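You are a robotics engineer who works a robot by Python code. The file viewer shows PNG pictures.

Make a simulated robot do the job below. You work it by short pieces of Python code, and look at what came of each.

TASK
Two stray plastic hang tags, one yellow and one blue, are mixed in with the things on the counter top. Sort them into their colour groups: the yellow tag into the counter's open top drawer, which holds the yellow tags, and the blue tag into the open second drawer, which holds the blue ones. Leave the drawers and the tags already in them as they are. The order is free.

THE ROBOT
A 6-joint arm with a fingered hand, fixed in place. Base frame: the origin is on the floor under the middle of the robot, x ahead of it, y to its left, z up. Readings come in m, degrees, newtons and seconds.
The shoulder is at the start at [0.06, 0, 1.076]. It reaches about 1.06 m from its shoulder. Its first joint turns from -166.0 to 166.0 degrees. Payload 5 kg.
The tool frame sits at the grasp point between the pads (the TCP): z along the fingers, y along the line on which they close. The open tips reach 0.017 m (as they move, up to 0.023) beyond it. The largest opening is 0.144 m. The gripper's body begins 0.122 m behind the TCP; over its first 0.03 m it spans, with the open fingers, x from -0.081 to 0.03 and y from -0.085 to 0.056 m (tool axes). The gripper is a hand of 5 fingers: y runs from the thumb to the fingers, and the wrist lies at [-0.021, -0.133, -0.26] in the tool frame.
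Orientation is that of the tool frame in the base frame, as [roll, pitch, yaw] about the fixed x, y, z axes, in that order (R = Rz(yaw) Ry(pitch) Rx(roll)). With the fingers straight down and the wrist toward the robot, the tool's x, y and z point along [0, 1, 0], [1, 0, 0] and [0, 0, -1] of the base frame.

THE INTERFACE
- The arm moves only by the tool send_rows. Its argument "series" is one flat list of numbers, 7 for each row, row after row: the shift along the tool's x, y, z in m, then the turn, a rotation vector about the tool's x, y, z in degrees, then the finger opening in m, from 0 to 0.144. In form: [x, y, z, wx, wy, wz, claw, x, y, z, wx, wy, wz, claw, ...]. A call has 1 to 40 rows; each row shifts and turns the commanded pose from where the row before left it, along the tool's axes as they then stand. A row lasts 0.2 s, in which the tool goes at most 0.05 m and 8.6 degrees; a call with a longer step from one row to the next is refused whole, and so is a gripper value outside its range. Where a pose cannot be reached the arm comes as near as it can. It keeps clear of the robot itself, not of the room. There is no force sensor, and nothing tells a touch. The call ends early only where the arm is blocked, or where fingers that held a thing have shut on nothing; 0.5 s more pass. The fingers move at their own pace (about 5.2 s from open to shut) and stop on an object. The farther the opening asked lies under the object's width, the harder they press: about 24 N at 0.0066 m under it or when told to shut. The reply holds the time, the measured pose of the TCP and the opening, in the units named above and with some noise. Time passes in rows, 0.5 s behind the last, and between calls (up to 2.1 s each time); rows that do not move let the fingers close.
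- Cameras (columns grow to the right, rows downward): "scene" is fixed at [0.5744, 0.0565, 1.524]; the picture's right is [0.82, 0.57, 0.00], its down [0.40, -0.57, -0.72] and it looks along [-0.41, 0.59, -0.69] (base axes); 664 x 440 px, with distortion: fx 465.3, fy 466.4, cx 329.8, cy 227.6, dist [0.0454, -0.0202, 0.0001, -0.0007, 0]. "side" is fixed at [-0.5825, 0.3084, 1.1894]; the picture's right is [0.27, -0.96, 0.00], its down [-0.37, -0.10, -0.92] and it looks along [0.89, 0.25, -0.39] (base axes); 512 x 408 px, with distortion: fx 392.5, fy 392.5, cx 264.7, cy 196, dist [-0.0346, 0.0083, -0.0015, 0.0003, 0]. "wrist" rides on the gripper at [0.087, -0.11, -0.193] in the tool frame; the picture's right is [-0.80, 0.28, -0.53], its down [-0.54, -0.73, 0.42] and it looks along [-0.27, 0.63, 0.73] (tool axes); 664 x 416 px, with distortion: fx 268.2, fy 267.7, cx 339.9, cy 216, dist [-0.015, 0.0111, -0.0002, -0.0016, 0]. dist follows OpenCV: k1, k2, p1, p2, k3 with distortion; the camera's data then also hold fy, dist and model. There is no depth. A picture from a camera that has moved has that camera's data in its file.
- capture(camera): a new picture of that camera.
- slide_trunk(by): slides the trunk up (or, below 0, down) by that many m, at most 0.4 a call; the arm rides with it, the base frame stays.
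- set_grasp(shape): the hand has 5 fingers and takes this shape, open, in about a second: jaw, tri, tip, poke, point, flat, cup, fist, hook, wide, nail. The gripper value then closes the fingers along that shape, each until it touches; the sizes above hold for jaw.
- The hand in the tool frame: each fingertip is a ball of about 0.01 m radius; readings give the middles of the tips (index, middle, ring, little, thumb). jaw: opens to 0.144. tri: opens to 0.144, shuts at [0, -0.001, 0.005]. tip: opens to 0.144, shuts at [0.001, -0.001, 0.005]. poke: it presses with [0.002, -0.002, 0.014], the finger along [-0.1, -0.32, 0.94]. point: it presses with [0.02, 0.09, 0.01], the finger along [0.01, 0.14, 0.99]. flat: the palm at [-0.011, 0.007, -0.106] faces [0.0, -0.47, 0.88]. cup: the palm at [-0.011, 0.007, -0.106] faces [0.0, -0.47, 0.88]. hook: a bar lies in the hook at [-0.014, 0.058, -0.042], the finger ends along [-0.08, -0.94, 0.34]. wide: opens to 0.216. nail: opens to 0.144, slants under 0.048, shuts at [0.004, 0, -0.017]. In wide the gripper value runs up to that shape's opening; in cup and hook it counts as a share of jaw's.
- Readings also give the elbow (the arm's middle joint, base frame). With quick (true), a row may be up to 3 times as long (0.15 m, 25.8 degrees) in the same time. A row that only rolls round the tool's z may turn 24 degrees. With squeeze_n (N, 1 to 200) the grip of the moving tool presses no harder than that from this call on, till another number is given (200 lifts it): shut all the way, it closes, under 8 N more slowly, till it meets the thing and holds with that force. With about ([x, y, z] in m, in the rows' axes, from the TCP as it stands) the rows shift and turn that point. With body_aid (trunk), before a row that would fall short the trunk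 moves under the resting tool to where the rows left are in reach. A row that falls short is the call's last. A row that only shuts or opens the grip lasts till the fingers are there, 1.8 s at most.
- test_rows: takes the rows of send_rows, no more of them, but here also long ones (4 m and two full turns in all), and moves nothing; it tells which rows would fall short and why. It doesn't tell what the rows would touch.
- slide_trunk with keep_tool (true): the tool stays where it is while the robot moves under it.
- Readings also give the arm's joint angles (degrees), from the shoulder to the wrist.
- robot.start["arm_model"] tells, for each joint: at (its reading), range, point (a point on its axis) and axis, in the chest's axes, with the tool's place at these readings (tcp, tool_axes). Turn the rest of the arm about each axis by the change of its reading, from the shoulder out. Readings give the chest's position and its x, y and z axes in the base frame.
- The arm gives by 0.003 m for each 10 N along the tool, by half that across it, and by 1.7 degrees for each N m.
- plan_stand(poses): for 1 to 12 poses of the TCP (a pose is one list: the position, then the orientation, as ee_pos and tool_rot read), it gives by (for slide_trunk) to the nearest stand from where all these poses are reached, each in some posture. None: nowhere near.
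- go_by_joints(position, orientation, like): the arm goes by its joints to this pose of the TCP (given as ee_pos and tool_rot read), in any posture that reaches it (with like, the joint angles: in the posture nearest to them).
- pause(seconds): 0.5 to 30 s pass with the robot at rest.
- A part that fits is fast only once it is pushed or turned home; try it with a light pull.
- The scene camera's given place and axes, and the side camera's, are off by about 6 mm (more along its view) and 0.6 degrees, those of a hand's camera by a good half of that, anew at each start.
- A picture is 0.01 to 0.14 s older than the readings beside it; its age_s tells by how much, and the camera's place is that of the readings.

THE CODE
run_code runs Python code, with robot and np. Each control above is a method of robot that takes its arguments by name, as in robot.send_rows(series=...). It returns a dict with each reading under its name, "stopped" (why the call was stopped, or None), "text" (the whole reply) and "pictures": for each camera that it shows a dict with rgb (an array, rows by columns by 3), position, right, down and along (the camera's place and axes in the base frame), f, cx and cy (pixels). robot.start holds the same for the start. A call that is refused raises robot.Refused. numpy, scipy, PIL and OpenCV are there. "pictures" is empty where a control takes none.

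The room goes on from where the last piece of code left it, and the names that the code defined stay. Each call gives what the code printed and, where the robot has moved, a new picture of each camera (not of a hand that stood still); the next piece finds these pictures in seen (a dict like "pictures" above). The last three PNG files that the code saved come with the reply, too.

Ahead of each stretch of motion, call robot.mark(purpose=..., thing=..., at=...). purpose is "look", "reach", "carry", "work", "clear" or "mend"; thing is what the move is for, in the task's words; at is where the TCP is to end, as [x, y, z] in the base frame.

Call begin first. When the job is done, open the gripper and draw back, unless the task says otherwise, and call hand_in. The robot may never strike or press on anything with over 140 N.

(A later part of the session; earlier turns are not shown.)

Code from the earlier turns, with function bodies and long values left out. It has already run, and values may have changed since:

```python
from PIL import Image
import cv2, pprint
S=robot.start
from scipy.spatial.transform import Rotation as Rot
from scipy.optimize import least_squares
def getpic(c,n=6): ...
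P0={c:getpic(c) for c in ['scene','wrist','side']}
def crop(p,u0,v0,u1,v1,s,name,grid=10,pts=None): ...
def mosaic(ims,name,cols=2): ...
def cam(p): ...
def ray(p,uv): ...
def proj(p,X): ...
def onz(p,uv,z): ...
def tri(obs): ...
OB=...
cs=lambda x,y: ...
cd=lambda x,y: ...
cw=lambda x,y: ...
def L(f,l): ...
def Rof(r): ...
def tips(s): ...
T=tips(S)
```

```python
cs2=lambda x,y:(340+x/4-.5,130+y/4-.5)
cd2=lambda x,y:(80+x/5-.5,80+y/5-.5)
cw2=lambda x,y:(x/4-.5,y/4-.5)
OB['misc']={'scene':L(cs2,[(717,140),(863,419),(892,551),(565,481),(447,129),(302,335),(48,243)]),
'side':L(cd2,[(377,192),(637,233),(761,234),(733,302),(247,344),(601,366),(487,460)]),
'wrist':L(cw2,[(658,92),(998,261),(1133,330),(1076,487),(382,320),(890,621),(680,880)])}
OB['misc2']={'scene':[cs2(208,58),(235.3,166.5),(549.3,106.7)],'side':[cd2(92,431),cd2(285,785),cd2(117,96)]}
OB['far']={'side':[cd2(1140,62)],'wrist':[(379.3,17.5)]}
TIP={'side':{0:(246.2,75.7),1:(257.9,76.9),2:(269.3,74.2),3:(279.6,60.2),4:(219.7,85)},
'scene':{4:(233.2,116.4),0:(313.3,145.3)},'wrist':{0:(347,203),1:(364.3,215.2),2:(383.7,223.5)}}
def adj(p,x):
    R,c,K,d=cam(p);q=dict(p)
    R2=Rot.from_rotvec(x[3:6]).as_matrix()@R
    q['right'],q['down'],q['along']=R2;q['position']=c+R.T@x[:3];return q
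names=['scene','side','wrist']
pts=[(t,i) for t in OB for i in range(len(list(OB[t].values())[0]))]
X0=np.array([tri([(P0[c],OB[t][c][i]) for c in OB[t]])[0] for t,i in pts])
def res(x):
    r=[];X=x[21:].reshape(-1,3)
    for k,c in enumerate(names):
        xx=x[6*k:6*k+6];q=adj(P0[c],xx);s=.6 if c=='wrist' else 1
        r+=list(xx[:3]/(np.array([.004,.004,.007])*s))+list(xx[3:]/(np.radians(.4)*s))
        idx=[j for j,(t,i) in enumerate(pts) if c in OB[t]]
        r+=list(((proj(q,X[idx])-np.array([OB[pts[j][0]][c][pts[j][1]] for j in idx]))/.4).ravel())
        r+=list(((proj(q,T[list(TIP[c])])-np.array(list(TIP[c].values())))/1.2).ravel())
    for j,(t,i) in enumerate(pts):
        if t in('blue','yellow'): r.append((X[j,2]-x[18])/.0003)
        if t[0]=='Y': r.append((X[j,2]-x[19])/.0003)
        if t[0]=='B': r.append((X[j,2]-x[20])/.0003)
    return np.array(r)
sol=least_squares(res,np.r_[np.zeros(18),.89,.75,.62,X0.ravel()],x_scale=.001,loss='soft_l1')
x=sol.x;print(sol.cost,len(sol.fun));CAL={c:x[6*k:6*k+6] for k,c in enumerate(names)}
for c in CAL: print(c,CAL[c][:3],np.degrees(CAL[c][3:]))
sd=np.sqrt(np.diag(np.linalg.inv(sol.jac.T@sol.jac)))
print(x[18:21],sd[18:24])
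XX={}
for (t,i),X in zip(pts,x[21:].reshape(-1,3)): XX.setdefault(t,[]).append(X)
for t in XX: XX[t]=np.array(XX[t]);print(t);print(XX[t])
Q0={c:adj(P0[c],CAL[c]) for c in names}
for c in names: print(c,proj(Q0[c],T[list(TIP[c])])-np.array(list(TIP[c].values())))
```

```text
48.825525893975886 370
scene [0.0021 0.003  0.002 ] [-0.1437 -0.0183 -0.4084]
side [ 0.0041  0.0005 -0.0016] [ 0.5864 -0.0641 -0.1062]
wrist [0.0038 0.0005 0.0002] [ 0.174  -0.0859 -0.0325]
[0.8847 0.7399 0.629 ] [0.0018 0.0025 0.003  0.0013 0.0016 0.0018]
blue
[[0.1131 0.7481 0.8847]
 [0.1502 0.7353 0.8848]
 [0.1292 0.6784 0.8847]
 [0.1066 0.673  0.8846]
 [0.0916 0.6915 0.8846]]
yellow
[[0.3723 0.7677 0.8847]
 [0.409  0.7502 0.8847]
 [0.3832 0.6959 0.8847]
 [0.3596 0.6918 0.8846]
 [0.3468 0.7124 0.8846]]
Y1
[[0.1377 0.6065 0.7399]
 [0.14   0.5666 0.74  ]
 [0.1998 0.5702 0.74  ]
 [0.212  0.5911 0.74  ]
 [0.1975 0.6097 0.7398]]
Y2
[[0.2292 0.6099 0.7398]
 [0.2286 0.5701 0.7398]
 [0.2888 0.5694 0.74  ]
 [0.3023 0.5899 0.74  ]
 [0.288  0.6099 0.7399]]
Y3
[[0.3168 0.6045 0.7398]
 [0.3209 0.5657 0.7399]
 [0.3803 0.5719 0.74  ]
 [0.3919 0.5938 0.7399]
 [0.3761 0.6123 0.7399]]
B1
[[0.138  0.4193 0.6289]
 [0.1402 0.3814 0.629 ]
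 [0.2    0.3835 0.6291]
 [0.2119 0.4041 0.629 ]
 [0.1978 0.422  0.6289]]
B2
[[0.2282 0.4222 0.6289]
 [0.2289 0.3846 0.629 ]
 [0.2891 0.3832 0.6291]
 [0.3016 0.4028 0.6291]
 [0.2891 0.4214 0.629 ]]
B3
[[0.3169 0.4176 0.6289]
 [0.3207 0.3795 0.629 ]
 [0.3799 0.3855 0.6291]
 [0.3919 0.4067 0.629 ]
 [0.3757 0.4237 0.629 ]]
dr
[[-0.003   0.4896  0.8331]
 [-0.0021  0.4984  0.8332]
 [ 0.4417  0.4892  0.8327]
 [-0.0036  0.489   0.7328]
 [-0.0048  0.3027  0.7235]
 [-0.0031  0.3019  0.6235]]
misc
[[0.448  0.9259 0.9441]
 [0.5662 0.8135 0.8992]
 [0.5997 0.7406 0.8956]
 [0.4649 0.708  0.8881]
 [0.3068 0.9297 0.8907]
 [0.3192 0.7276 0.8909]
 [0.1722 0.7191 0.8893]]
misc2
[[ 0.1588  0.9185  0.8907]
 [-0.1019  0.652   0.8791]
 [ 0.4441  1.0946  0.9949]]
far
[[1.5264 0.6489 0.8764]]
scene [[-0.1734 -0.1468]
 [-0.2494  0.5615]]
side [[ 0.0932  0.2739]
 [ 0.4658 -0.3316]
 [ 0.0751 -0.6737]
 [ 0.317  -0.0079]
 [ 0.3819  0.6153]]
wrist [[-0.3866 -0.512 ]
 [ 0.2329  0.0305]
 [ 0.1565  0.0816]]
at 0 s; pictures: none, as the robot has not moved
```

```python
AM=S['arm_model'];CH=np.array(S['chest position']);CA=np.array(S['chest axes']).T
def fk(q,dz=0,allp=False):
    M=np.eye(4);ps=[]
    for a,p,q0,qq in zip(AM['axis'],AM['point'],AM['at'],q):
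        a=np.array(a);p=np.array(p)
        ps.append(CH+[0,0,dz]+CA@(M[:3,:3]@p+M[:3,3]))
        if np.linalg.norm(a)<.5: continue
        R=Rot.from_rotvec(a/np.linalg.norm(a)*np.radians(qq-q0)).as_matrix()
        N=np.eye(4);N[:3,:3]=R;N[:3,3]=p-R@p;M=M@N
    pos=CH+[0,0,dz]+CA@(M[:3,:3]@np.array(AM['tcp'])+M[:3,3]);R=CA@M[:3,:3]@np.array(AM['tool_axes']).T
    return (pos,R,np.array(ps)) if allp else (pos,R)
J=[0,1,3,4,5,6];rg=np.array(AM['range'])[J]
def ik(pos,R,q0,dz=0):
    def f(v):
        q=np.zeros(7);q[J]=v;p,r=fk(q,dz)
        return np.r_[(p-pos)*100,Rot.from_matrix(r@R.T).as_rotvec()*30]
    s=least_squares(f,np.clip(np.array(q0)[J],rg[:,0]+.01,rg[:,1]-.01),bounds=(rg[:,0],rg[:,1]));q=np.zeros(7);q[J]=s.x
    return q,s.cost
q0=S['joint angles']
for nm,pos,yaws in [('blue',[.12,.71,.88],[69]),('yel',[.376,.728,.88],[65]),('top',[.085,.585,.735],[70,90,120,150,180]),('sec',[.085,.39,.625],[70,90,120,150,180])]:
    for yw in yaws:
        for dz in [0,-.15,.1]:
            q,c=ik(np.array(pos),Rof([180,0,yw]),q0,dz)
            print(nm,yw,dz,q.round(0),round(c,3),fk(q,dz,True)[2][[3,5]].round(2).tolist())
# top-down map of the drawers from the scene camera
def ortho(p,z,x0,x1,y0,y1,s,name=None,g=.05):
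    from PIL import ImageDraw
    xs=np.arange(x0,x1,s);ys=np.arange(y1,y0,-s);G=np.array(np.meshgrid(xs,ys)).reshape(2,-1).T
    uv=proj(p,np.c_[G,np.full(len(G),z)]).reshape(len(ys),len(xs),2).astype(np.float32)
    im=Image.fromarray(cv2.remap(p['rgb'],uv[...,0],uv[...,1],cv2.INTER_CUBIC));d=ImageDraw.Draw(im)
    for X in np.arange(np.ceil(x0/g)*g,x1,g):
        d.text(((X-x0)/s,2),'%.2f'%X,fill='white')
        for Y in np.arange(np.ceil(y0/g)*g,y1,g):
            u=(X-x0)/s;v=(y1-Y)/s;d.line([u-3,v,u+3,v],fill='red');d.line([u,v-3,u,v+3],fill='red');d.text((2,v-5),'%.2f'%Y,fill='white')
    if name: im.save(name)
    return im
mosaic([ortho(Q0['scene'],.74,-.05,.5,.45,.8,.0008),ortho(Q0['scene'],.629,-.05,.5,.27,.62,.0008),ortho(Q0['scene'],.8847,-.05,.5,.6,.95,.0008),ortho(Q0['wrist'],.8847,-.05,.5,.6,.95,.0008)],'a.png')
```

```text
blue 69 0 [-96.  63.   0.  41. -71. 115.  81.] 0.0 [[0.03, 0.33, 1.2], [-0.01, 0.74, 1.14]]
blue 69 -0.15 [-96.  67.   0.  12. -99. 151.  42.] 0.039 [[0.03, 0.34, 1.02], [-0.01, 0.73, 1.14]]
blue 69 0.1 [-96.  70.   0.  42. -66. 105.  91.] 0.0 [[0.03, 0.34, 1.26], [-0.01, 0.74, 1.14]]
yel 65 0 [-76.  79.   0.  12. -75. 116.  61.] 1.238 [[0.14, 0.34, 1.1], [0.24, 0.74, 1.14]]
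yel 65 -0.15 [-76.  68.   0.  12. -82. 125.  50.] 6.06 [[0.14, 0.33, 1.02], [0.23, 0.72, 1.13]]
yel 65 0.1 [-76.  86.   0.  12. -70. 107.  70.] 1.031 [[0.14, 0.35, 1.16], [0.24, 0.75, 1.14]]
top 70 0 [-100.   52.    0.   83.  -57.   82.  116.] 0.0 [[0.01, 0.3, 1.26], [-0.05, 0.61, 1.0]]
top 70 -0.15 [-100.   38.    0.   83.  -61.   97.  102.] 0.0 [[0.02, 0.25, 1.18], [-0.05, 0.61, 1.0]]
top 70 0.1 [-100.   64.    0.   78.  -57.   75.  122.] 0.0 [[0.0, 0.33, 1.29], [-0.05, 0.61, 1.0]]
top 90 0 [-101.   47.    0.   94.  -63.   67.  114.] 0.0 [[0.01, 0.28, 1.29], [-0.05, 0.56, 1.0]]
top 90 -0.15 [-101.   32.    0.   94.  -63.   80.   98.] 0.0 [[0.02, 0.22, 1.21], [-0.05, 0.56, 1.0]]
top 90 0.1 [-101.   59.    0.   89.  -65.   61.  122.] 0.0 [[-0.0, 0.32, 1.32], [-0.05, 0.56, 1.0]]
top 120 0 [-99.  40.   0. 108. -78.  44. 115.] 0.0 [[0.02, 0.25, 1.32], [-0.02, 0.5, 1.0]]
top 120 -0.15 [-99.  23.   0. 109. -65.  54.  90.] 0.0 [[0.03, 0.17, 1.24], [-0.02, 0.5, 1.0]]
top 120 0.1 [-99.  53.   0. 103. -88.  41. 129.] 0.0 [[0.01, 0.3, 1.36], [-0.02, 0.5, 1.0]]
top 150 0 [ -93.   35.    0.  117. -110.   23.  126.] 0.0 [[0.05, 0.24, 1.34], [0.04, 0.46, 1.0]]
top 150 -0.15 [-93.  17.   0. 118. -63.  27.  74.] 0.0 [[0.05, 0.14, 1.25], [0.04, 0.46, 1.0]]
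top 150 0.1 [ -93.   50.    0.  112. -133.   27.  148.] 0.0 [[0.04, 0.3, 1.37], [0.04, 0.46, 1.0]]
top 180 0 [-84.  35.   0. 118. -17. -12.  18.] 0.0 [[0.08, 0.23, 1.34], [0.11, 0.45, 1.0]]
top 180 -0.15 [-84.  16.   0. 119.  20.  11. -30.] 0.0 [[0.07, 0.13, 1.25], [0.11, 0.45, 1.0]]
top 180 0.1 [-84.  50.   0. 113.  -5. -23.  11.] 0.0 [[0.09, 0.29, 1.38], [0.11, 0.45, 1.0]]
sec 70 0 [-104.   50.    0.  117.  -58.   53.  150.] 0.0 [[-0.01, 0.29, 1.27], [-0.05, 0.42, 0.89]]
sec 70 -0.15 [-104.   27.    0.  124.  -54.   68.  133.] 0.0 [[0.01, 0.19, 1.22], [-0.05, 0.42, 0.89]]
sec 70 0.1 [-104.   65.    0.  107.  -61.   48.  158.] 0.0 [[-0.02, 0.33, 1.29], [-0.05, 0.42, 0.89]]
sec 90 0 [-106.   47.    0.  124.  -76.   46.  156.] 0.0 [[-0.02, 0.28, 1.29], [-0.05, 0.37, 0.89]]
sec 90 -0.15 [-106.   22.    0.  132.  -65.   58.  131.] 0.0 [[0.01, 0.16, 1.24], [-0.05, 0.37, 0.89]]
sec 90 0.1 [-106.   64.    0.  115.  -83.   43.  167.] 0.0 [[-0.03, 0.32, 1.29], [-0.05, 0.37, 0.89]]
sec 120 0 [-105.   45.    0.  135. -117.   43.  170.] 0.0 [[-0.01, 0.27, 1.3], [-0.02, 0.3, 0.89]]
sec 120 -0.15 [-105.   16.    0.  144.  -88.   42.  134.] 0.0 [[0.03, 0.13, 1.26], [-0.02, 0.3, 0.89]]
sec 120 0.1 [-105.   63.    0.  122. -119.   45.  172.] 1.355 [[-0.03, 0.32, 1.3], [-0.03, 0.32, 0.89]]
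sec 150 0 [ -95.   45.    0.  142. -162.   50.  172.] 0.047 [[0.03, 0.28, 1.3], [0.04, 0.27, 0.89]]
sec 150 -0.15 [ -95.   13.    0.  147. -119.   26.  137.] 2.487 [[0.05, 0.12, 1.26], [0.03, 0.29, 0.89]]
sec 150 0.1 [ -96.   64.    0.  130. -164.   56.  172.] 1.243 [[0.02, 0.33, 1.3], [0.03, 0.27, 0.89]]
sec 180 0 [-80.  45.   0. 143.   5. -52.  12.] 0.0 [[0.11, 0.27, 1.3], [0.11, 0.26, 0.89]]
sec 180 -0.15 [-79.  13.   0. 147. -23. -17.  22.] 3.258 [[0.08, 0.12, 1.26], [0.11, 0.29, 0.89]]
sec 180 0.1 [-80.  65.   0. 131.   9. -62.  13.] 0.0 [[0.12, 0.33, 1.29], [0.11, 0.26, 0.89]]
at 0 s; pictures: a.png
```

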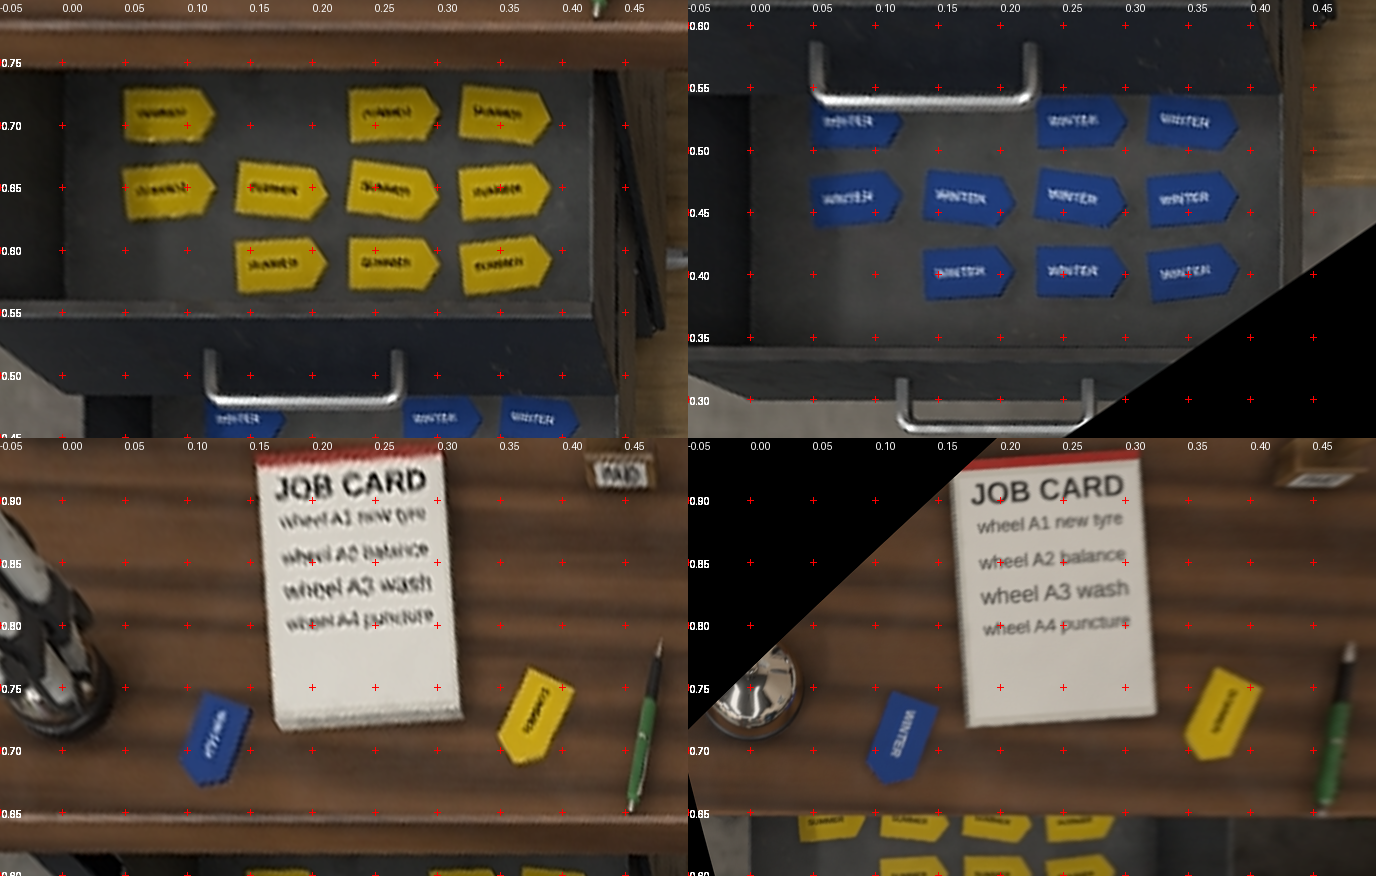

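```python
def tagpose(X):
    c=X[[0,1,2,4]].mean(0);u=(X[0]-X[4])+(X[1]-X[2]);u[2]=0;u/=np.linalg.norm(u)
    return c-.0035*u,np.degrees(np.arctan2(u[1],u[0]))
cb,yb=tagpose(XX['blue']);cy_,yy=tagpose(XX['yellow']);print(cb,yb,cy_,yy)
robot.mark(purpose='reach',thing='blue tag',at=[float(cb[0]),float(cb[1]),0.89])
r=robot.set_grasp(shape='nail');print(r['text'])
```

```text
[0.1198 0.71   0.8847] 69.47431483118369 [0.3763 0.7284 0.8847] 64.91790548918101
time_s: 0.9
ee_pos: [0.1151, 0.549, 1.1062]
tool_rot: [179.9, 0.1, 89.8]
opening: 0.1403
shape: nail
fingertips: [[0.0008, 0.0757, 0.0057], [-0.0128, -0.0052, -0.0602], [-0.0354, -0.009, -0.0744], [-0.0523, -0.0134, -0.0794], [0.0, -0.0828, 0.0029]]
joint angles: [-98.4, 13.7, 0.0, 87.7, -69.2, 104.0, 70.9]
elbow: [0.0414, 0.1186, 1.4111]
trunk travel left (down, up): [-0.485, 0.105]
chest position: [-0.001, 0.0021, 1.075]
chest axes: [[1.0, 0.0001, 0.0005], [-0.0001, 1.0, -0.0019], [-0.0005, 0.0019, 1.0]]
at 1 s; pictures: scene, wrist, side
```

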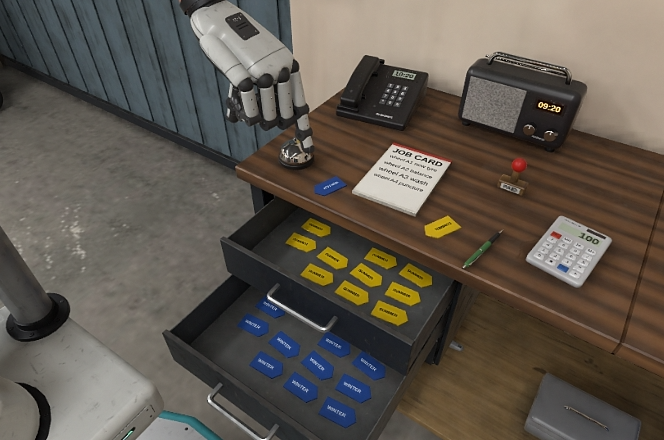

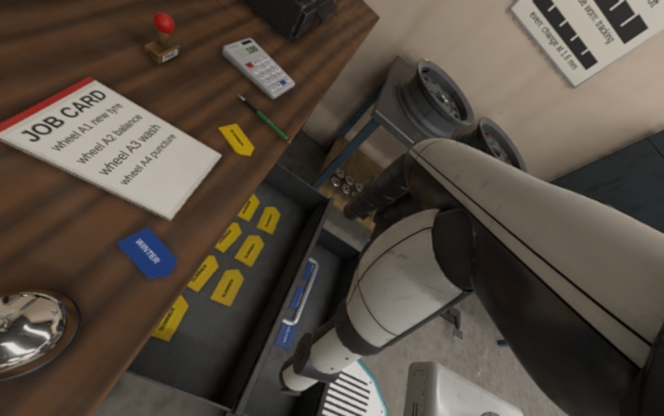

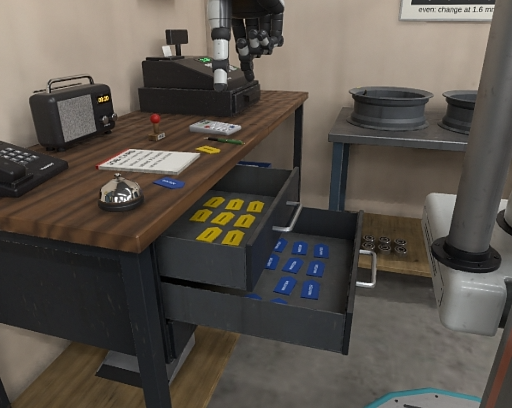

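```python
from scipy.interpolate import PchipInterpolator
cmd={'p':np.array([0.1153,0.5488,1.106]),'R':Rof([180,0,89.8]),'g':0.1403}
LOG=[]
def mkrows(poses):
    p,R=cmd['p'],cmd['R'];rows=[]
    for pp,RR,g in poses:
        rows.append(np.r_[R.T@(pp-p),np.degrees(Rot.from_matrix(R.T@RR).as_rotvec()),g]);p,R=pp,RR
    return np.array(rows)
def send(poses,**kw):
    rows=mkrows(poses);r=robot.send_rows(series=[float(v) for v in rows.ravel()],**kw)
    cmd['p'],cmd['R'],cmd['g']=poses[-1];LOG.append(r)
    print(r['text']);print('stopped',r['stopped'],'err',np.array(r['ee_pos'])-cmd['p'],np.degrees(Rot.from_matrix(Rof(r['tool_rot'])@cmd['R'].T).as_rotvec()))
    return r
def test(poses):
    rows=mkrows(poses);print('max step',np.linalg.norm(rows[:,:3],axis=1).max(),np.linalg.norm(rows[:,3:6],axis=1).max(),len(rows))
    print(robot.test_rows(series=[float(v) for v in rows.ravel()])['text'])
ease=lambda t:t*t*(3-2*t)
def bez(C,t):
    C=np.array(C,float)
    while len(C)>1: C=C[:-1]*(1-t)+C[1:]*t
    return C[0]
def slerp(A,B,t): return A@Rot.from_rotvec(Rot.from_matrix(A.T@B).as_rotvec()*t).as_matrix()
Rb=Rof([180,0,yb])
pre=np.array([cb[0],cb[1],0.925])-Rb@[.002,0,0]
n=16
path=[(bez([cmd['p'],[pre[0],pre[1],1.06],pre],ease(k/n)),slerp(cmd['R'],Rb,ease(k/n)),0.048) for k in range(1,n+1)]
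test(path)
```

```text
max step 0.0231832420827259 1.8956083336151939 16
every row is in reach
fingertips at the last pose, as now bent (base frame): [[0.191, 0.681, 0.92], [0.11, 0.696, 0.986], [0.097, 0.676, 1.002], [0.089, 0.663, 1.005], [0.041, 0.736, 0.923]]
at 1 s; pictures: scene, wrist, side
```

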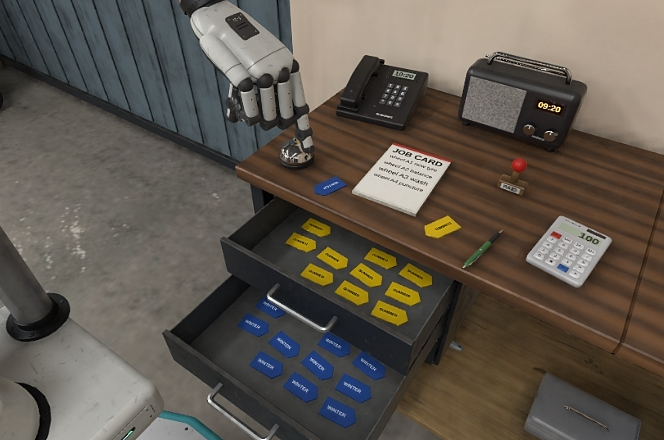

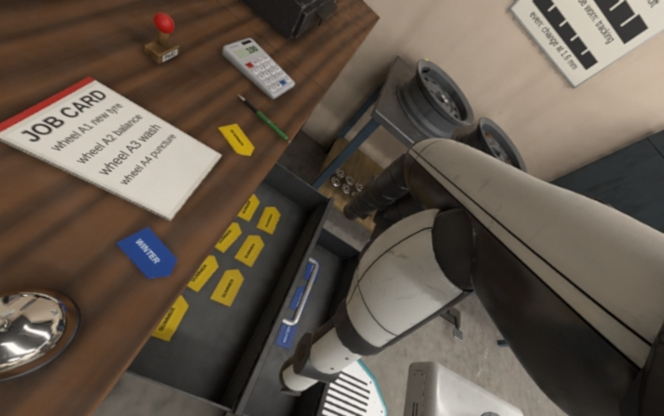

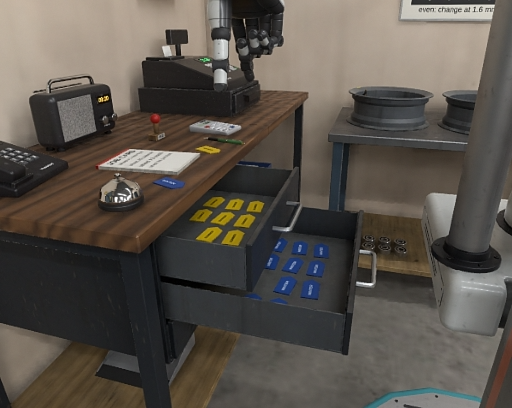

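```python
robot.mark(purpose='reach',thing='blue tag',at=[float(v) for v in pre])
r=send(path)
P1={c:getpic(c,4) for c in names};Q1={c:adj(P1[c],CAL[c]) for c in names}
def look(Q,r,name='a.png',extra=None,hw=(45,45,80)):
    T=tips(r)[[0,4]];pts=T if extra is None else np.r_[T,extra];ims=[]
    for c,h in zip(names,hw):
        u,v=proj(Q[c],T.mean(0))[0].astype(int)
        ims.append(crop(Q[c],u-h,v-h,u+h,v+h,640//(2*h),None,20,proj(Q[c],pts)))
    mosaic(ims,name)
look(Q1,r,extra=XX['blue'])
```

```text
time_s: 4.8
ee_pos: [0.118, 0.7081, 0.9245]
tool_rot: [179.8, 0.2, 69.9]
opening: 0.0449
shape: nail
fingertips: [[0.0016, 0.0339, -0.0152], [-0.0128, -0.0047, -0.0678], [-0.0364, -0.0099, -0.0794], [-0.0525, -0.0111, -0.0883], [0.0021, -0.0352, -0.0177]]
joint angles: [-95.8, 59.4, 0.0, 40.9, -73.6, 119.3, 76.5]
elbow: [0.0278, 0.3225, 1.2259]
joints allow a turn about the tool's z of: [10.0, -90.0]
trunk travel left (down, up): [-0.485, 0.105]
chest position: [-0.0009, 0.0025, 1.0752]
chest axes: [[1.0, 0.0, 0.0005], [0.0, 1.0, -0.0027], [-0.0005, 0.0027, 1.0]]
stopped None err [-0.0011 -0.     -0.0005] [-0.257  -0.1181  0.426 ]
at 5 s; pictures: scene, wrist, side, a.png
```

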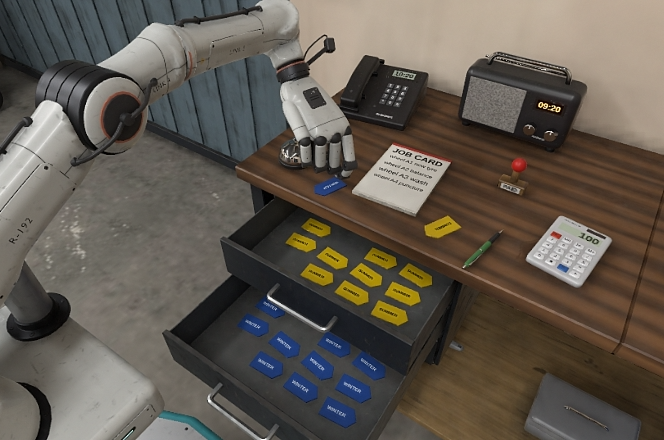

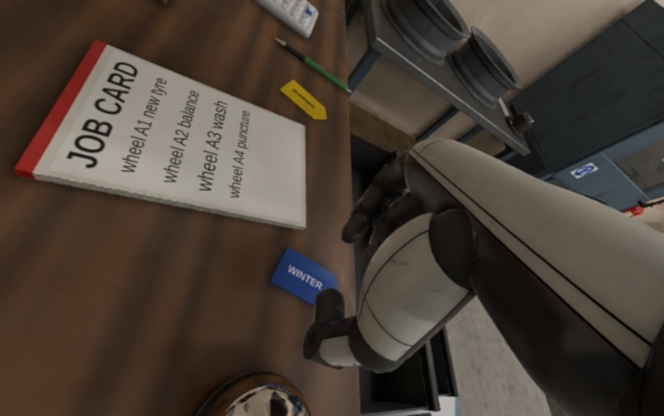

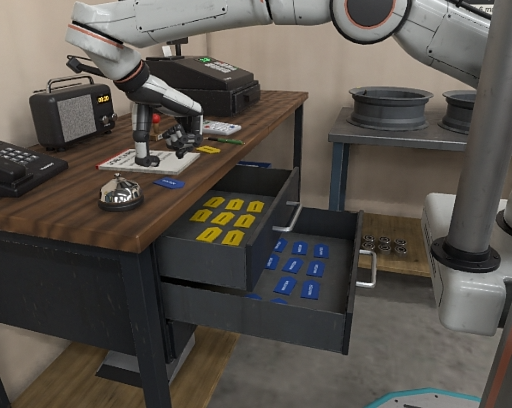

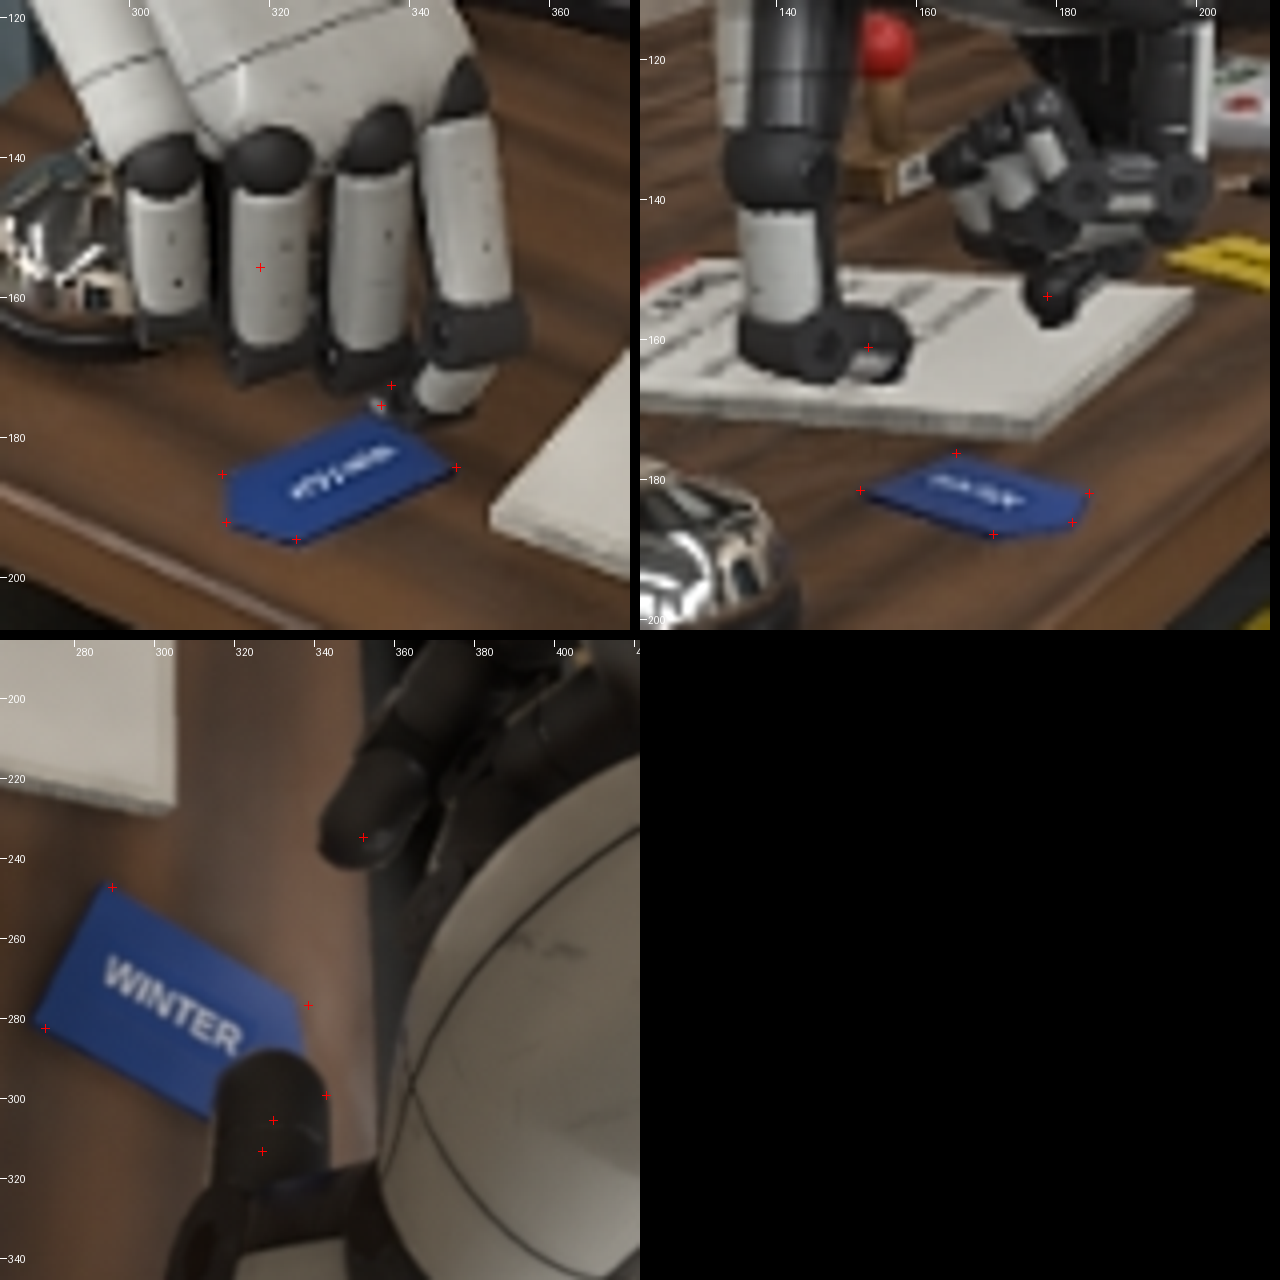

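```python
for i in range(3):
    rr=robot.capture(camera='wrist');print({k:v for k,v in rr.items() if k in('ee_pos','tool_rot','opening','fingertips','time_s')},rr['pictures']['wrist']['position'],rr['pictures']['wrist']['along'])
allp=np.r_[XX['blue'],XX['yellow'],XX['misc'],XX['misc2'][:1]]
crop(Q1['wrist'],255,200,385,380,7,'a.png',10,proj(Q1['wrist'],allp))
mosaic([crop(Q1['wrist'],265,30,365,140,7,None,10,proj(Q1['wrist'],allp)),crop(Q1['wrist'],5,30,125,190,5,None,10,proj(Q1['wrist'],allp))],'b.png')
crop(Q1['side'],120,125,210,195,14,'c.png',10,proj(Q1['side'],tips(r)))
```

```text
{} [0.0455 0.8291 1.1157] [ 0.4995 -0.4678 -0.7292]
{} [0.0455 0.8291 1.1157] [ 0.4995 -0.4678 -0.7292]
{} [0.0455 0.8291 1.1157] [ 0.4995 -0.4678 -0.7292]
at 5 s; pictures: a.png, b.png, c.png
```

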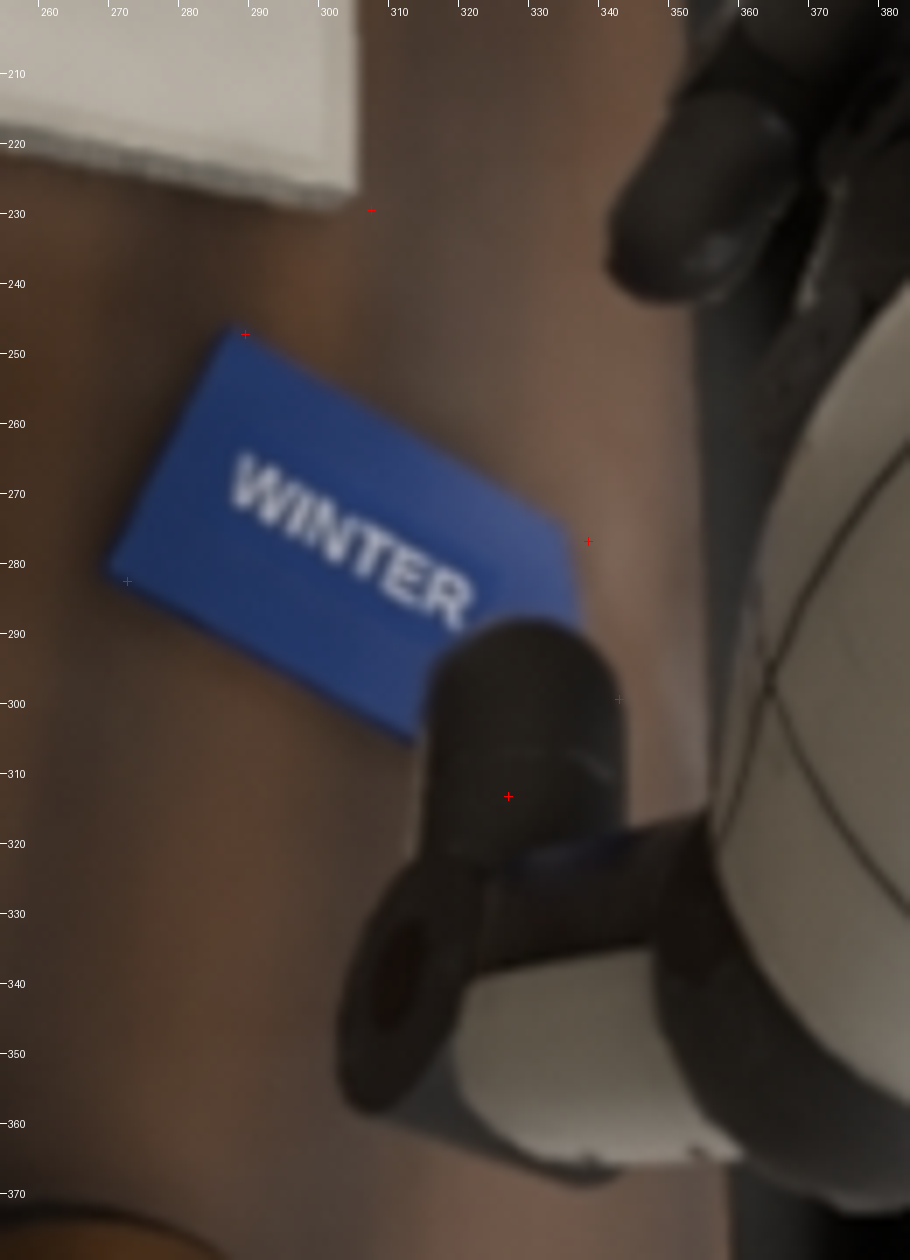

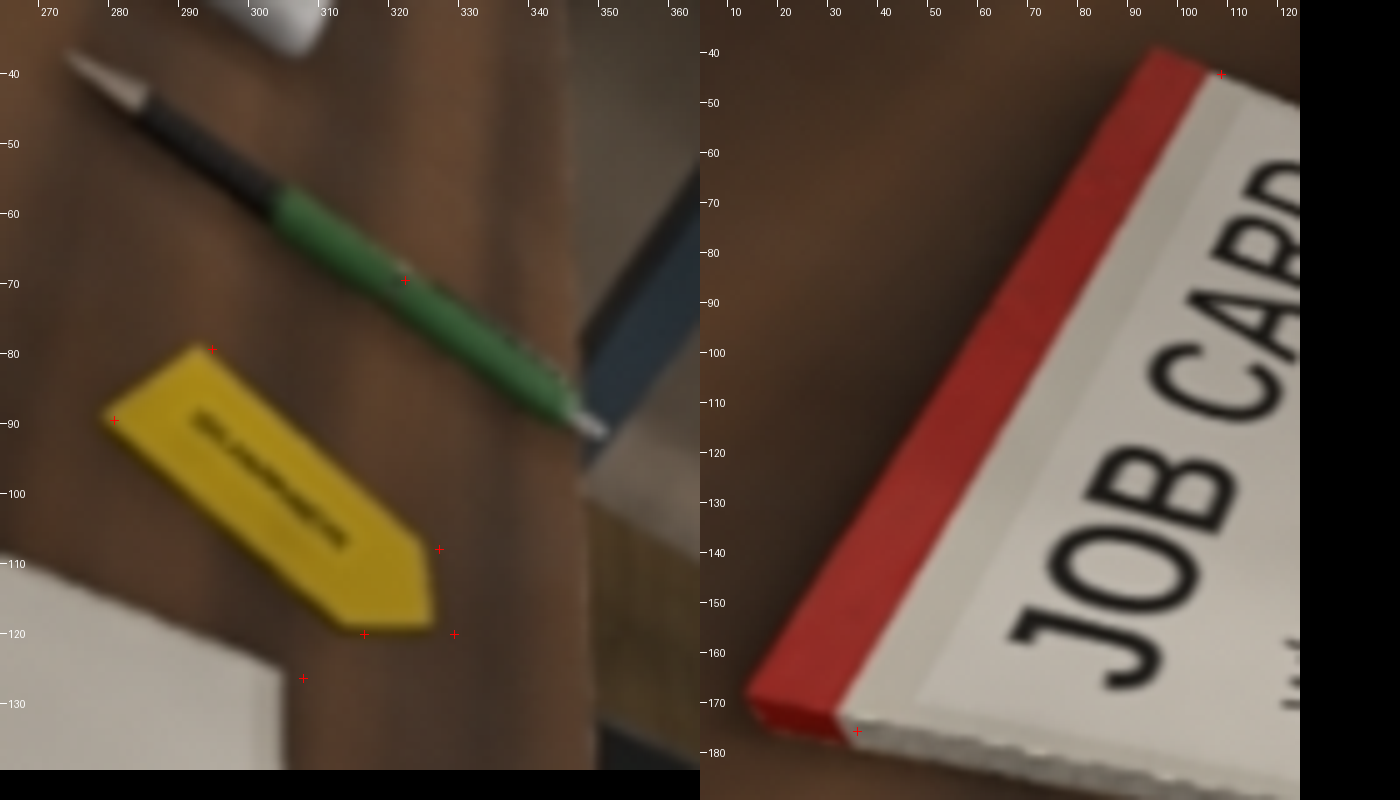

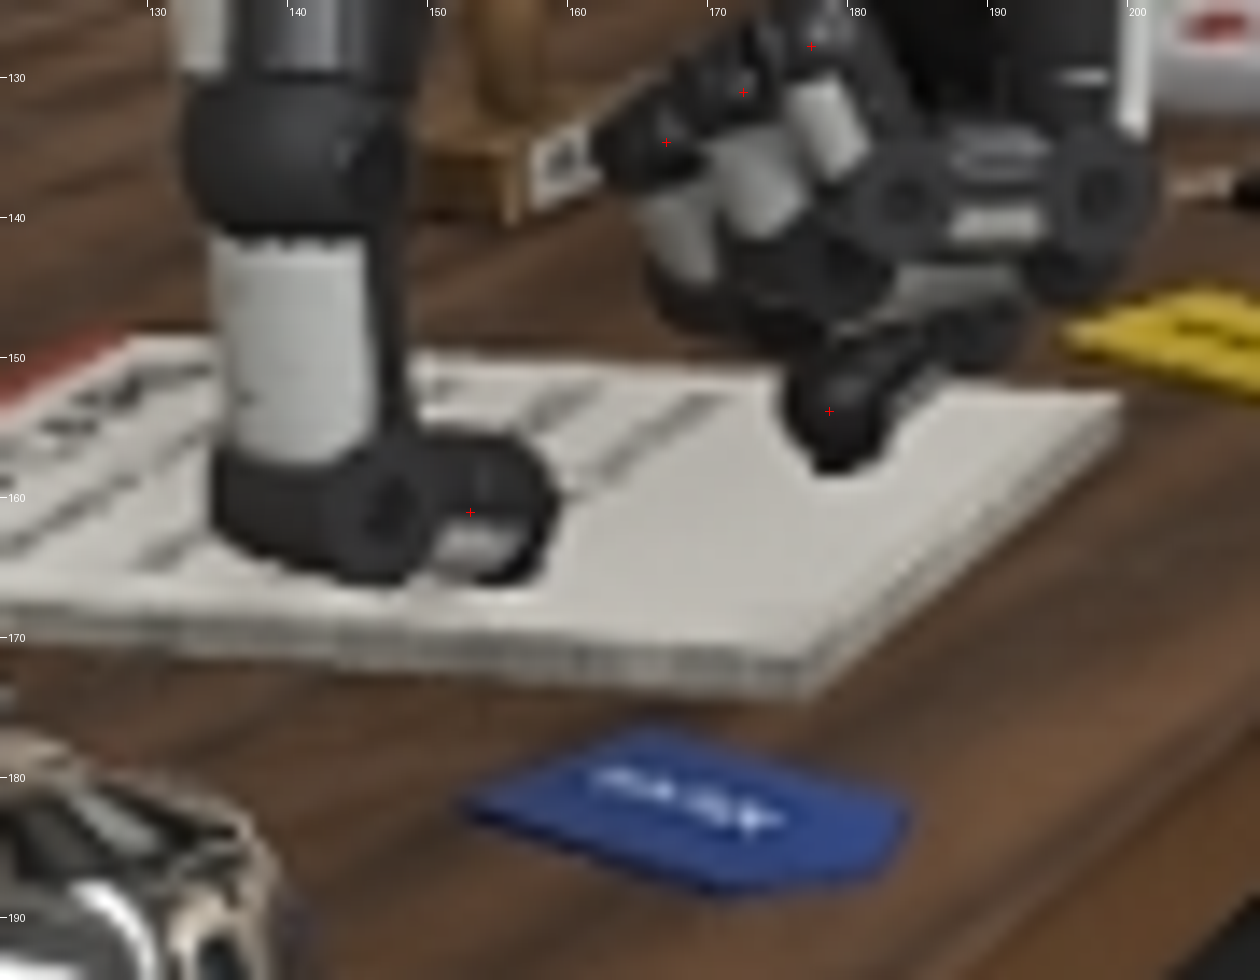

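```python
ca=lambda x,y:(255+x/7-.5,200+y/7-.5);cb2=lambda x,y:(265+x/7-.5,30+y/7-.5);cb3=lambda x,y:(5+(x-700)/5-.5,30+y/5-.5)
V2={('blue',0):ca(103,570),('blue',1):ca(233,322),('blue',2):ca(567,522),('misc',6):ca(357,192),
('yellow',0):cb2(100,417),('yellow',1):cb2(199,343),('yellow',2):cb2(424,541),('yellow',3):cb2(433,627),('yellow',4):cb2(345,626),('misc',5):cb2(284,671),('misc',4):cb3(1211,70),('misc2',0):cb3(836,712)}
T1=tips(r)
TIP1={'side':{0:(179,153.7),4:(153.7,161)},'wrist':{0:(351.5,233.6),4:(329.7,304.5)}}
views=[('scene',P0['scene'],{k:OB[k[0]]['scene'][k[1]] for k in pts if 'scene' in OB[k[0]]},[(T[i],u) for i,u in TIP['scene'].items()]),
('side',P0['side'],{k:OB[k[0]]['side'][k[1]] for k in pts if 'side' in OB[k[0]]},[(T[i],u) for i,u in TIP['side'].items()]+[(T1[i],u) for i,u in TIP1['side'].items()]),
('wrist',P0['wrist'],{k:OB[k[0]]['wrist'][k[1]] for k in pts if 'wrist' in OB[k[0]]},[(T[i],u) for i,u in TIP['wrist'].items()]),
('wrist',P1['wrist'],V2,[(T1[i],u) for i,u in TIP1['wrist'].items()])]
def fit(views):
    nv=len(views)
    def res(x):
        r=[];E=x[21:21+6*nv].reshape(-1,6);X=x[21+6*nv:].reshape(-1,3)
        for k,c in enumerate(names):
            xx=x[6*k:6*k+6];s=.6 if c=='wrist' else 1
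            r+=list(xx[:3]/(np.array([.004,.004,.007])*s))+list(xx[3:]/(np.radians(.4)*s))
        for (c,p,ob,tp),e in zip(views,E):
            k=names.index(c);q=adj(p,x[6*k:6*k+6]+e)
            r+=list(e[:3]/.0007)+list(e[3:]/np.radians(.15))
            r+=list(((proj(q,X[[pts.index(o) for o in ob]])-np.array(list(ob.values())))/.4).ravel())
            if tp: r+=list(((proj(q,[a for a,b in tp])-np.array([b for a,b in tp]))/(1.5 if c=='wrist' else .8)).ravel())
        for j,(t,i) in enumerate(pts):
            if t in('blue','yellow'): r.append((X[j,2]-x[18])/.0003)
            if t[0]=='Y': r.append((X[j,2]-x[19])/.0003)
            if t[0]=='B': r.append((X[j,2]-x[20])/.0003)
        return np.array(r)
    sol=least_squares(res,np.r_[np.zeros(18),.885,.74,.63,np.zeros(6*nv),X0.ravel()],x_scale=.001,loss='soft_l1');x=sol.x
    sd=np.sqrt(np.diag(np.linalg.inv(sol.jac.T@sol.jac)));print(sol.cost,x[18:21],sd[18:21])
    C={c:x[6*k:6*k+6] for k,c in enumerate(names)}
    for c in C: print(c,C[c][:3],np.degrees(C[c][3:]))
    print(x[21:21+6*nv].reshape(-1,6))
    Z={}
    for (t,i),X in zip(pts,x[21+6*nv:].reshape(-1,3)): Z.setdefault(t,[]).append(X)
    return C,{t:np.array(Z[t]) for t in Z}
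CAL,XX=fit(views)
for t in ['blue','yellow','dr','misc']: print(t,XX[t])
cb,yb=tagpose(XX['blue']);cy_,yy=tagpose(XX['yellow']);print(cb,yb,cy_,yy)
print('blue in tool',(XX['blue']-r['ee_pos'])@Rof(r['tool_rot']),'pad corner',(XX['misc'][6]-r['ee_pos'])@Rof(r['tool_rot']))
```

```text
59.71441261254892 [0.883  0.7371 0.6253] [0.001  0.0013 0.0016]
scene [ 0.001   0.0048 -0.0037] [-0.1508 -0.1556 -0.4259]
side [ 0.0028  0.002  -0.006 ] [ 0.524  -0.1435 -0.1811]
wrist [ 0.004   0.0007 -0.0012] [ 0.1469 -0.1265 -0.1832]
[[ 0.      0.0001 -0.     -0.0003 -0.0004 -0.0007]
 [ 0.0001  0.0001 -0.      0.0008 -0.0003 -0.0004]
 [-0.0002 -0.0005  0.0003  0.0001  0.0004 -0.0002]
 [ 0.0004  0.0006 -0.0004  0.0008 -0.0013 -0.0008]]
blue [[0.1139 0.75   0.8829]
 [0.1514 0.7364 0.8833]
 [0.1307 0.6799 0.883 ]
 [0.1074 0.6742 0.8829]
 [0.0923 0.6928 0.8829]]
yellow [[0.3751 0.7688 0.883 ]
 [0.4123 0.7512 0.8831]
 [0.3863 0.6968 0.883 ]
 [0.3623 0.6933 0.8828]
 [0.3496 0.7138 0.8828]]
dr [[-0.0033  0.4899  0.8309]
 [-0.0023  0.4987  0.8311]
 [ 0.4445  0.4884  0.8305]
 [-0.0038  0.4894  0.7298]
 [-0.0054  0.3017  0.7204]
 [-0.0037  0.3011  0.6196]]
misc [[0.452  0.9283 0.9431]
 [0.5708 0.8148 0.8979]
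 [0.6044 0.7412 0.8942]
 [0.4685 0.7088 0.8866]
 [0.3092 0.9317 0.8896]
 [0.3218 0.729  0.889 ]
 [0.174  0.7203 0.8883]]
[0.1209 0.7115 0.883 ] 69.63314525821713 [0.3793 0.7295 0.883 ] 64.80948320412848
blue in tool [[ 0.0381 -0.0184  0.0414]
 [ 0.0382  0.0215  0.0412]
 [-0.022   0.0215  0.0417]
 [-0.0353  0.0015  0.0418]
 [-0.023  -0.019   0.0416]] pad corner [0.0308 0.0483 0.0363]
at 5 s; pictures: none, as the robot has not moved
```

```python
def line(p,R=None,n=4,g=None,e=True):
    R=cmd['R'] if R is None else R;g=cmd['g'] if g is None else g
    f=ease if e else (lambda t:t)
    return [(cmd['p']+(np.array(p)-cmd['p'])*f(k/n),slerp(cmd['R'],R,f(k/n)),g) for k in range(1,n+1)]
tg=np.array([cb[0],cb[1],0.883])-Rb@[.002,-.0006,0]+[.0004,0,0]
robot.mark(purpose='reach',thing='blue tag',at=[float(tg[0]),float(tg[1]),0.873])
r=send(line(tg,n=5))
def snap(n=3): 
    P={c:getpic(c,n) for c in names};return P,{c:adj(P[c],CAL[c]) for c in names}
P2,Q2=snap();r2=r
look(Q2,r,extra=XX['blue'],hw=(35,35,64))
```

```text
time_s: 6.7
ee_pos: [0.1207, 0.7077, 0.8829]
tool_rot: [179.8, 0.1, 69.9]
opening: 0.0449
shape: nail
fingertips: [[0.0016, 0.0339, -0.0152], [-0.0128, -0.0047, -0.0678], [-0.0364, -0.0099, -0.0794], [-0.0525, -0.0111, -0.0883], [0.0021, -0.0352, -0.0177]]
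joint angles: [-95.6, 61.2, 0.0, 43.6, -70.4, 113.6, 81.9]
elbow: [0.0281, 0.3275, 1.2129]
joints allow a turn about the tool's z of: [10.0, -90.0]
trunk travel left (down, up): [-0.485, 0.105]
chest position: [-0.0009, 0.0025, 1.0753]
chest axes: [[1.0, 0.0, 0.0005], [0.0, 1.0, -0.0027], [-0.0005, 0.0027, 1.0]]
stopped None err [-0.0004 -0.0017 -0.0001] [-0.1632 -0.1528  0.4259]
at 7 s; pictures: scene, wrist, side, a.png
```

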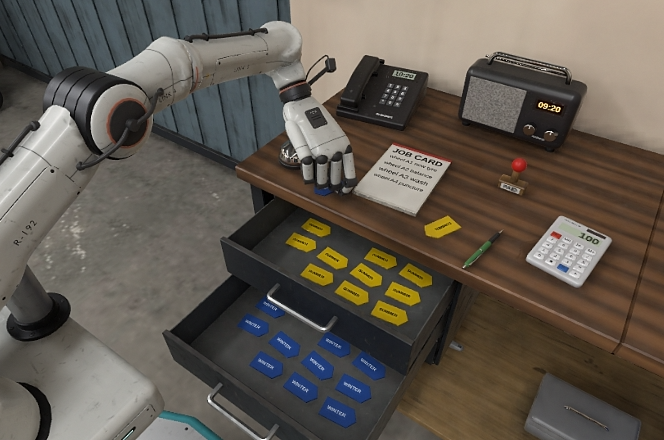

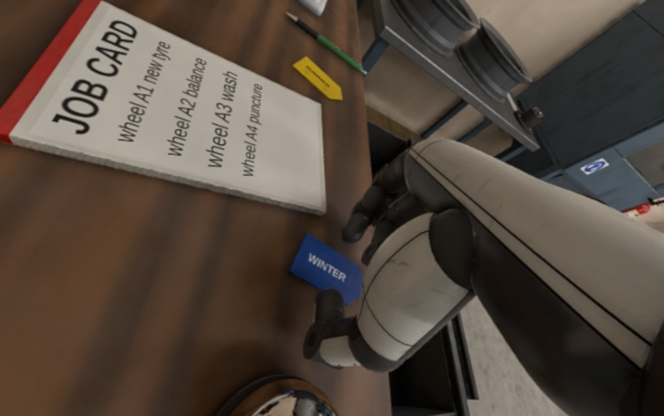

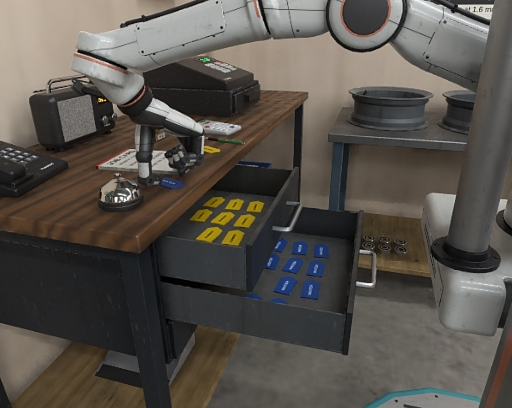

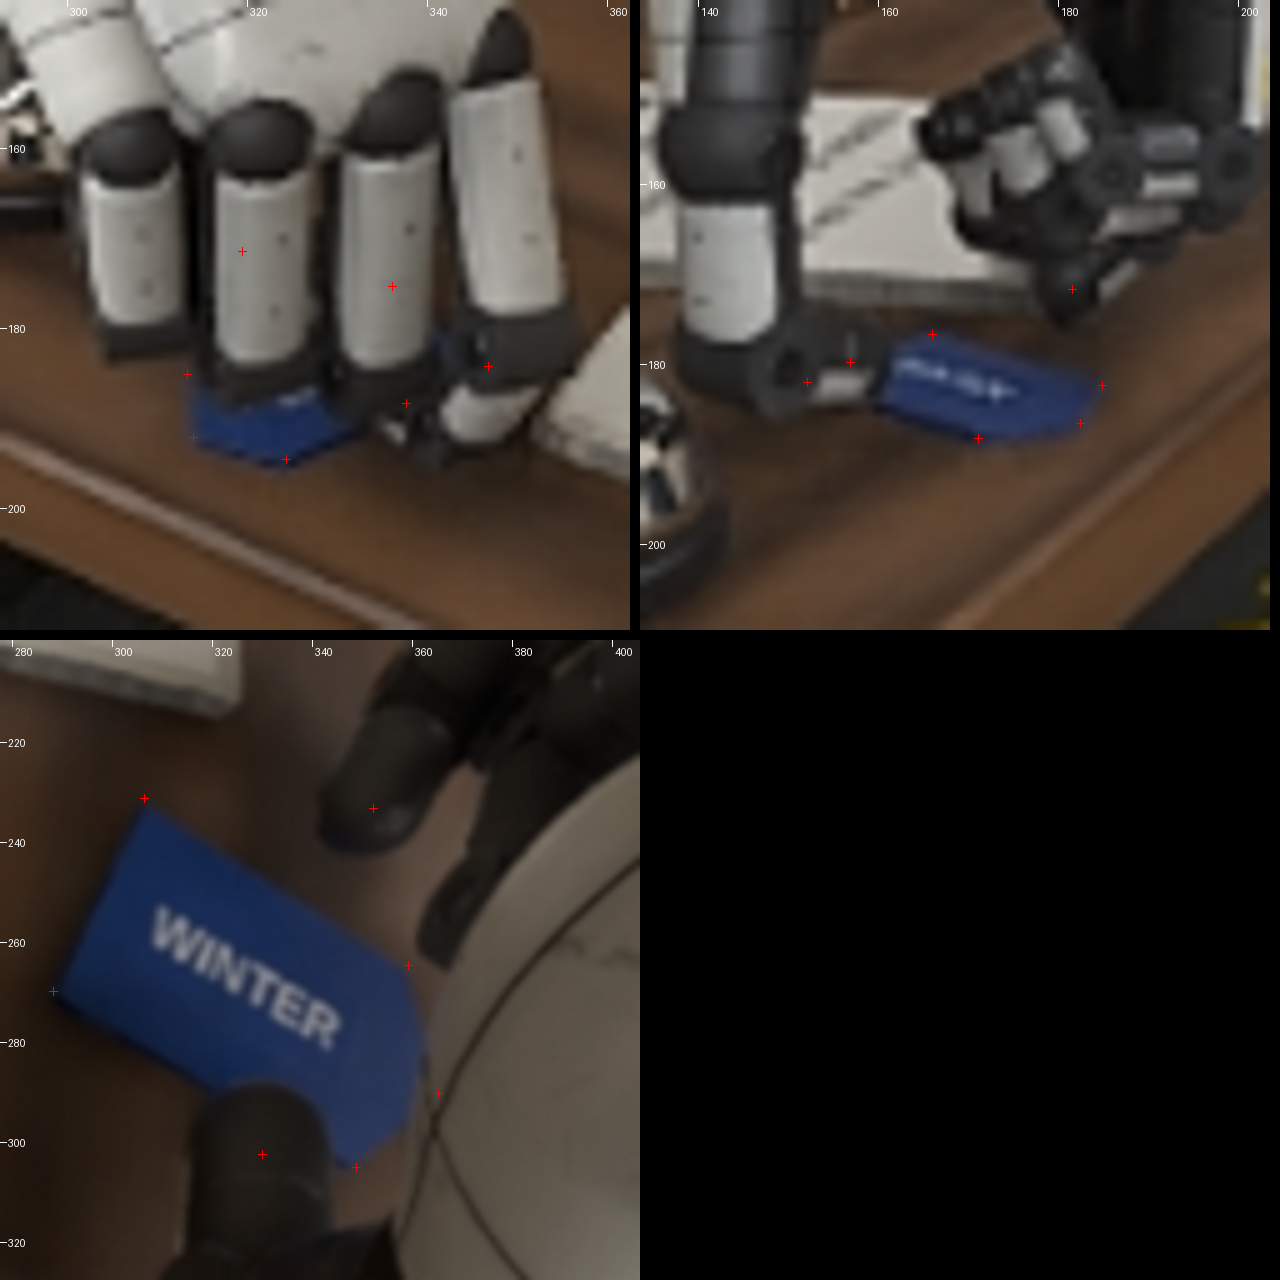

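```python
tg=cmd['p']+[0.0003,0.0008,-0.011]
r=send(line(tg,n=3))
```

```text
time_s: 7.6
ee_pos: [0.1211, 0.7079, 0.875]
tool_rot: [179.6, 0.0, 69.8]
opening: 0.0444
shape: nail
fingertips: [[0.0016, 0.0339, -0.0152], [-0.0128, -0.0047, -0.0678], [-0.0364, -0.0099, -0.0794], [-0.0525, -0.0111, -0.0883], [0.0021, -0.0352, -0.0177]]
joint angles: [-95.6, 61.8, 0.0, 43.8, -69.9, 112.6, 82.9]
elbow: [0.0288, 0.3309, 1.2104]
joints allow a turn about the tool's z of: [10.0, -90.0]
trunk travel left (down, up): [-0.485, 0.105]
chest position: [-0.0009, 0.0023, 1.0754]
chest axes: [[1.0, 0.0, 0.0006], [0.0, 1.0, -0.0025], [-0.0006, 0.0025, 1.0]]
stopped None err [-0.0003 -0.0023  0.003 ] [-0.1392 -0.375   0.3257]
at 8 s; pictures: scene, wrist, side
```

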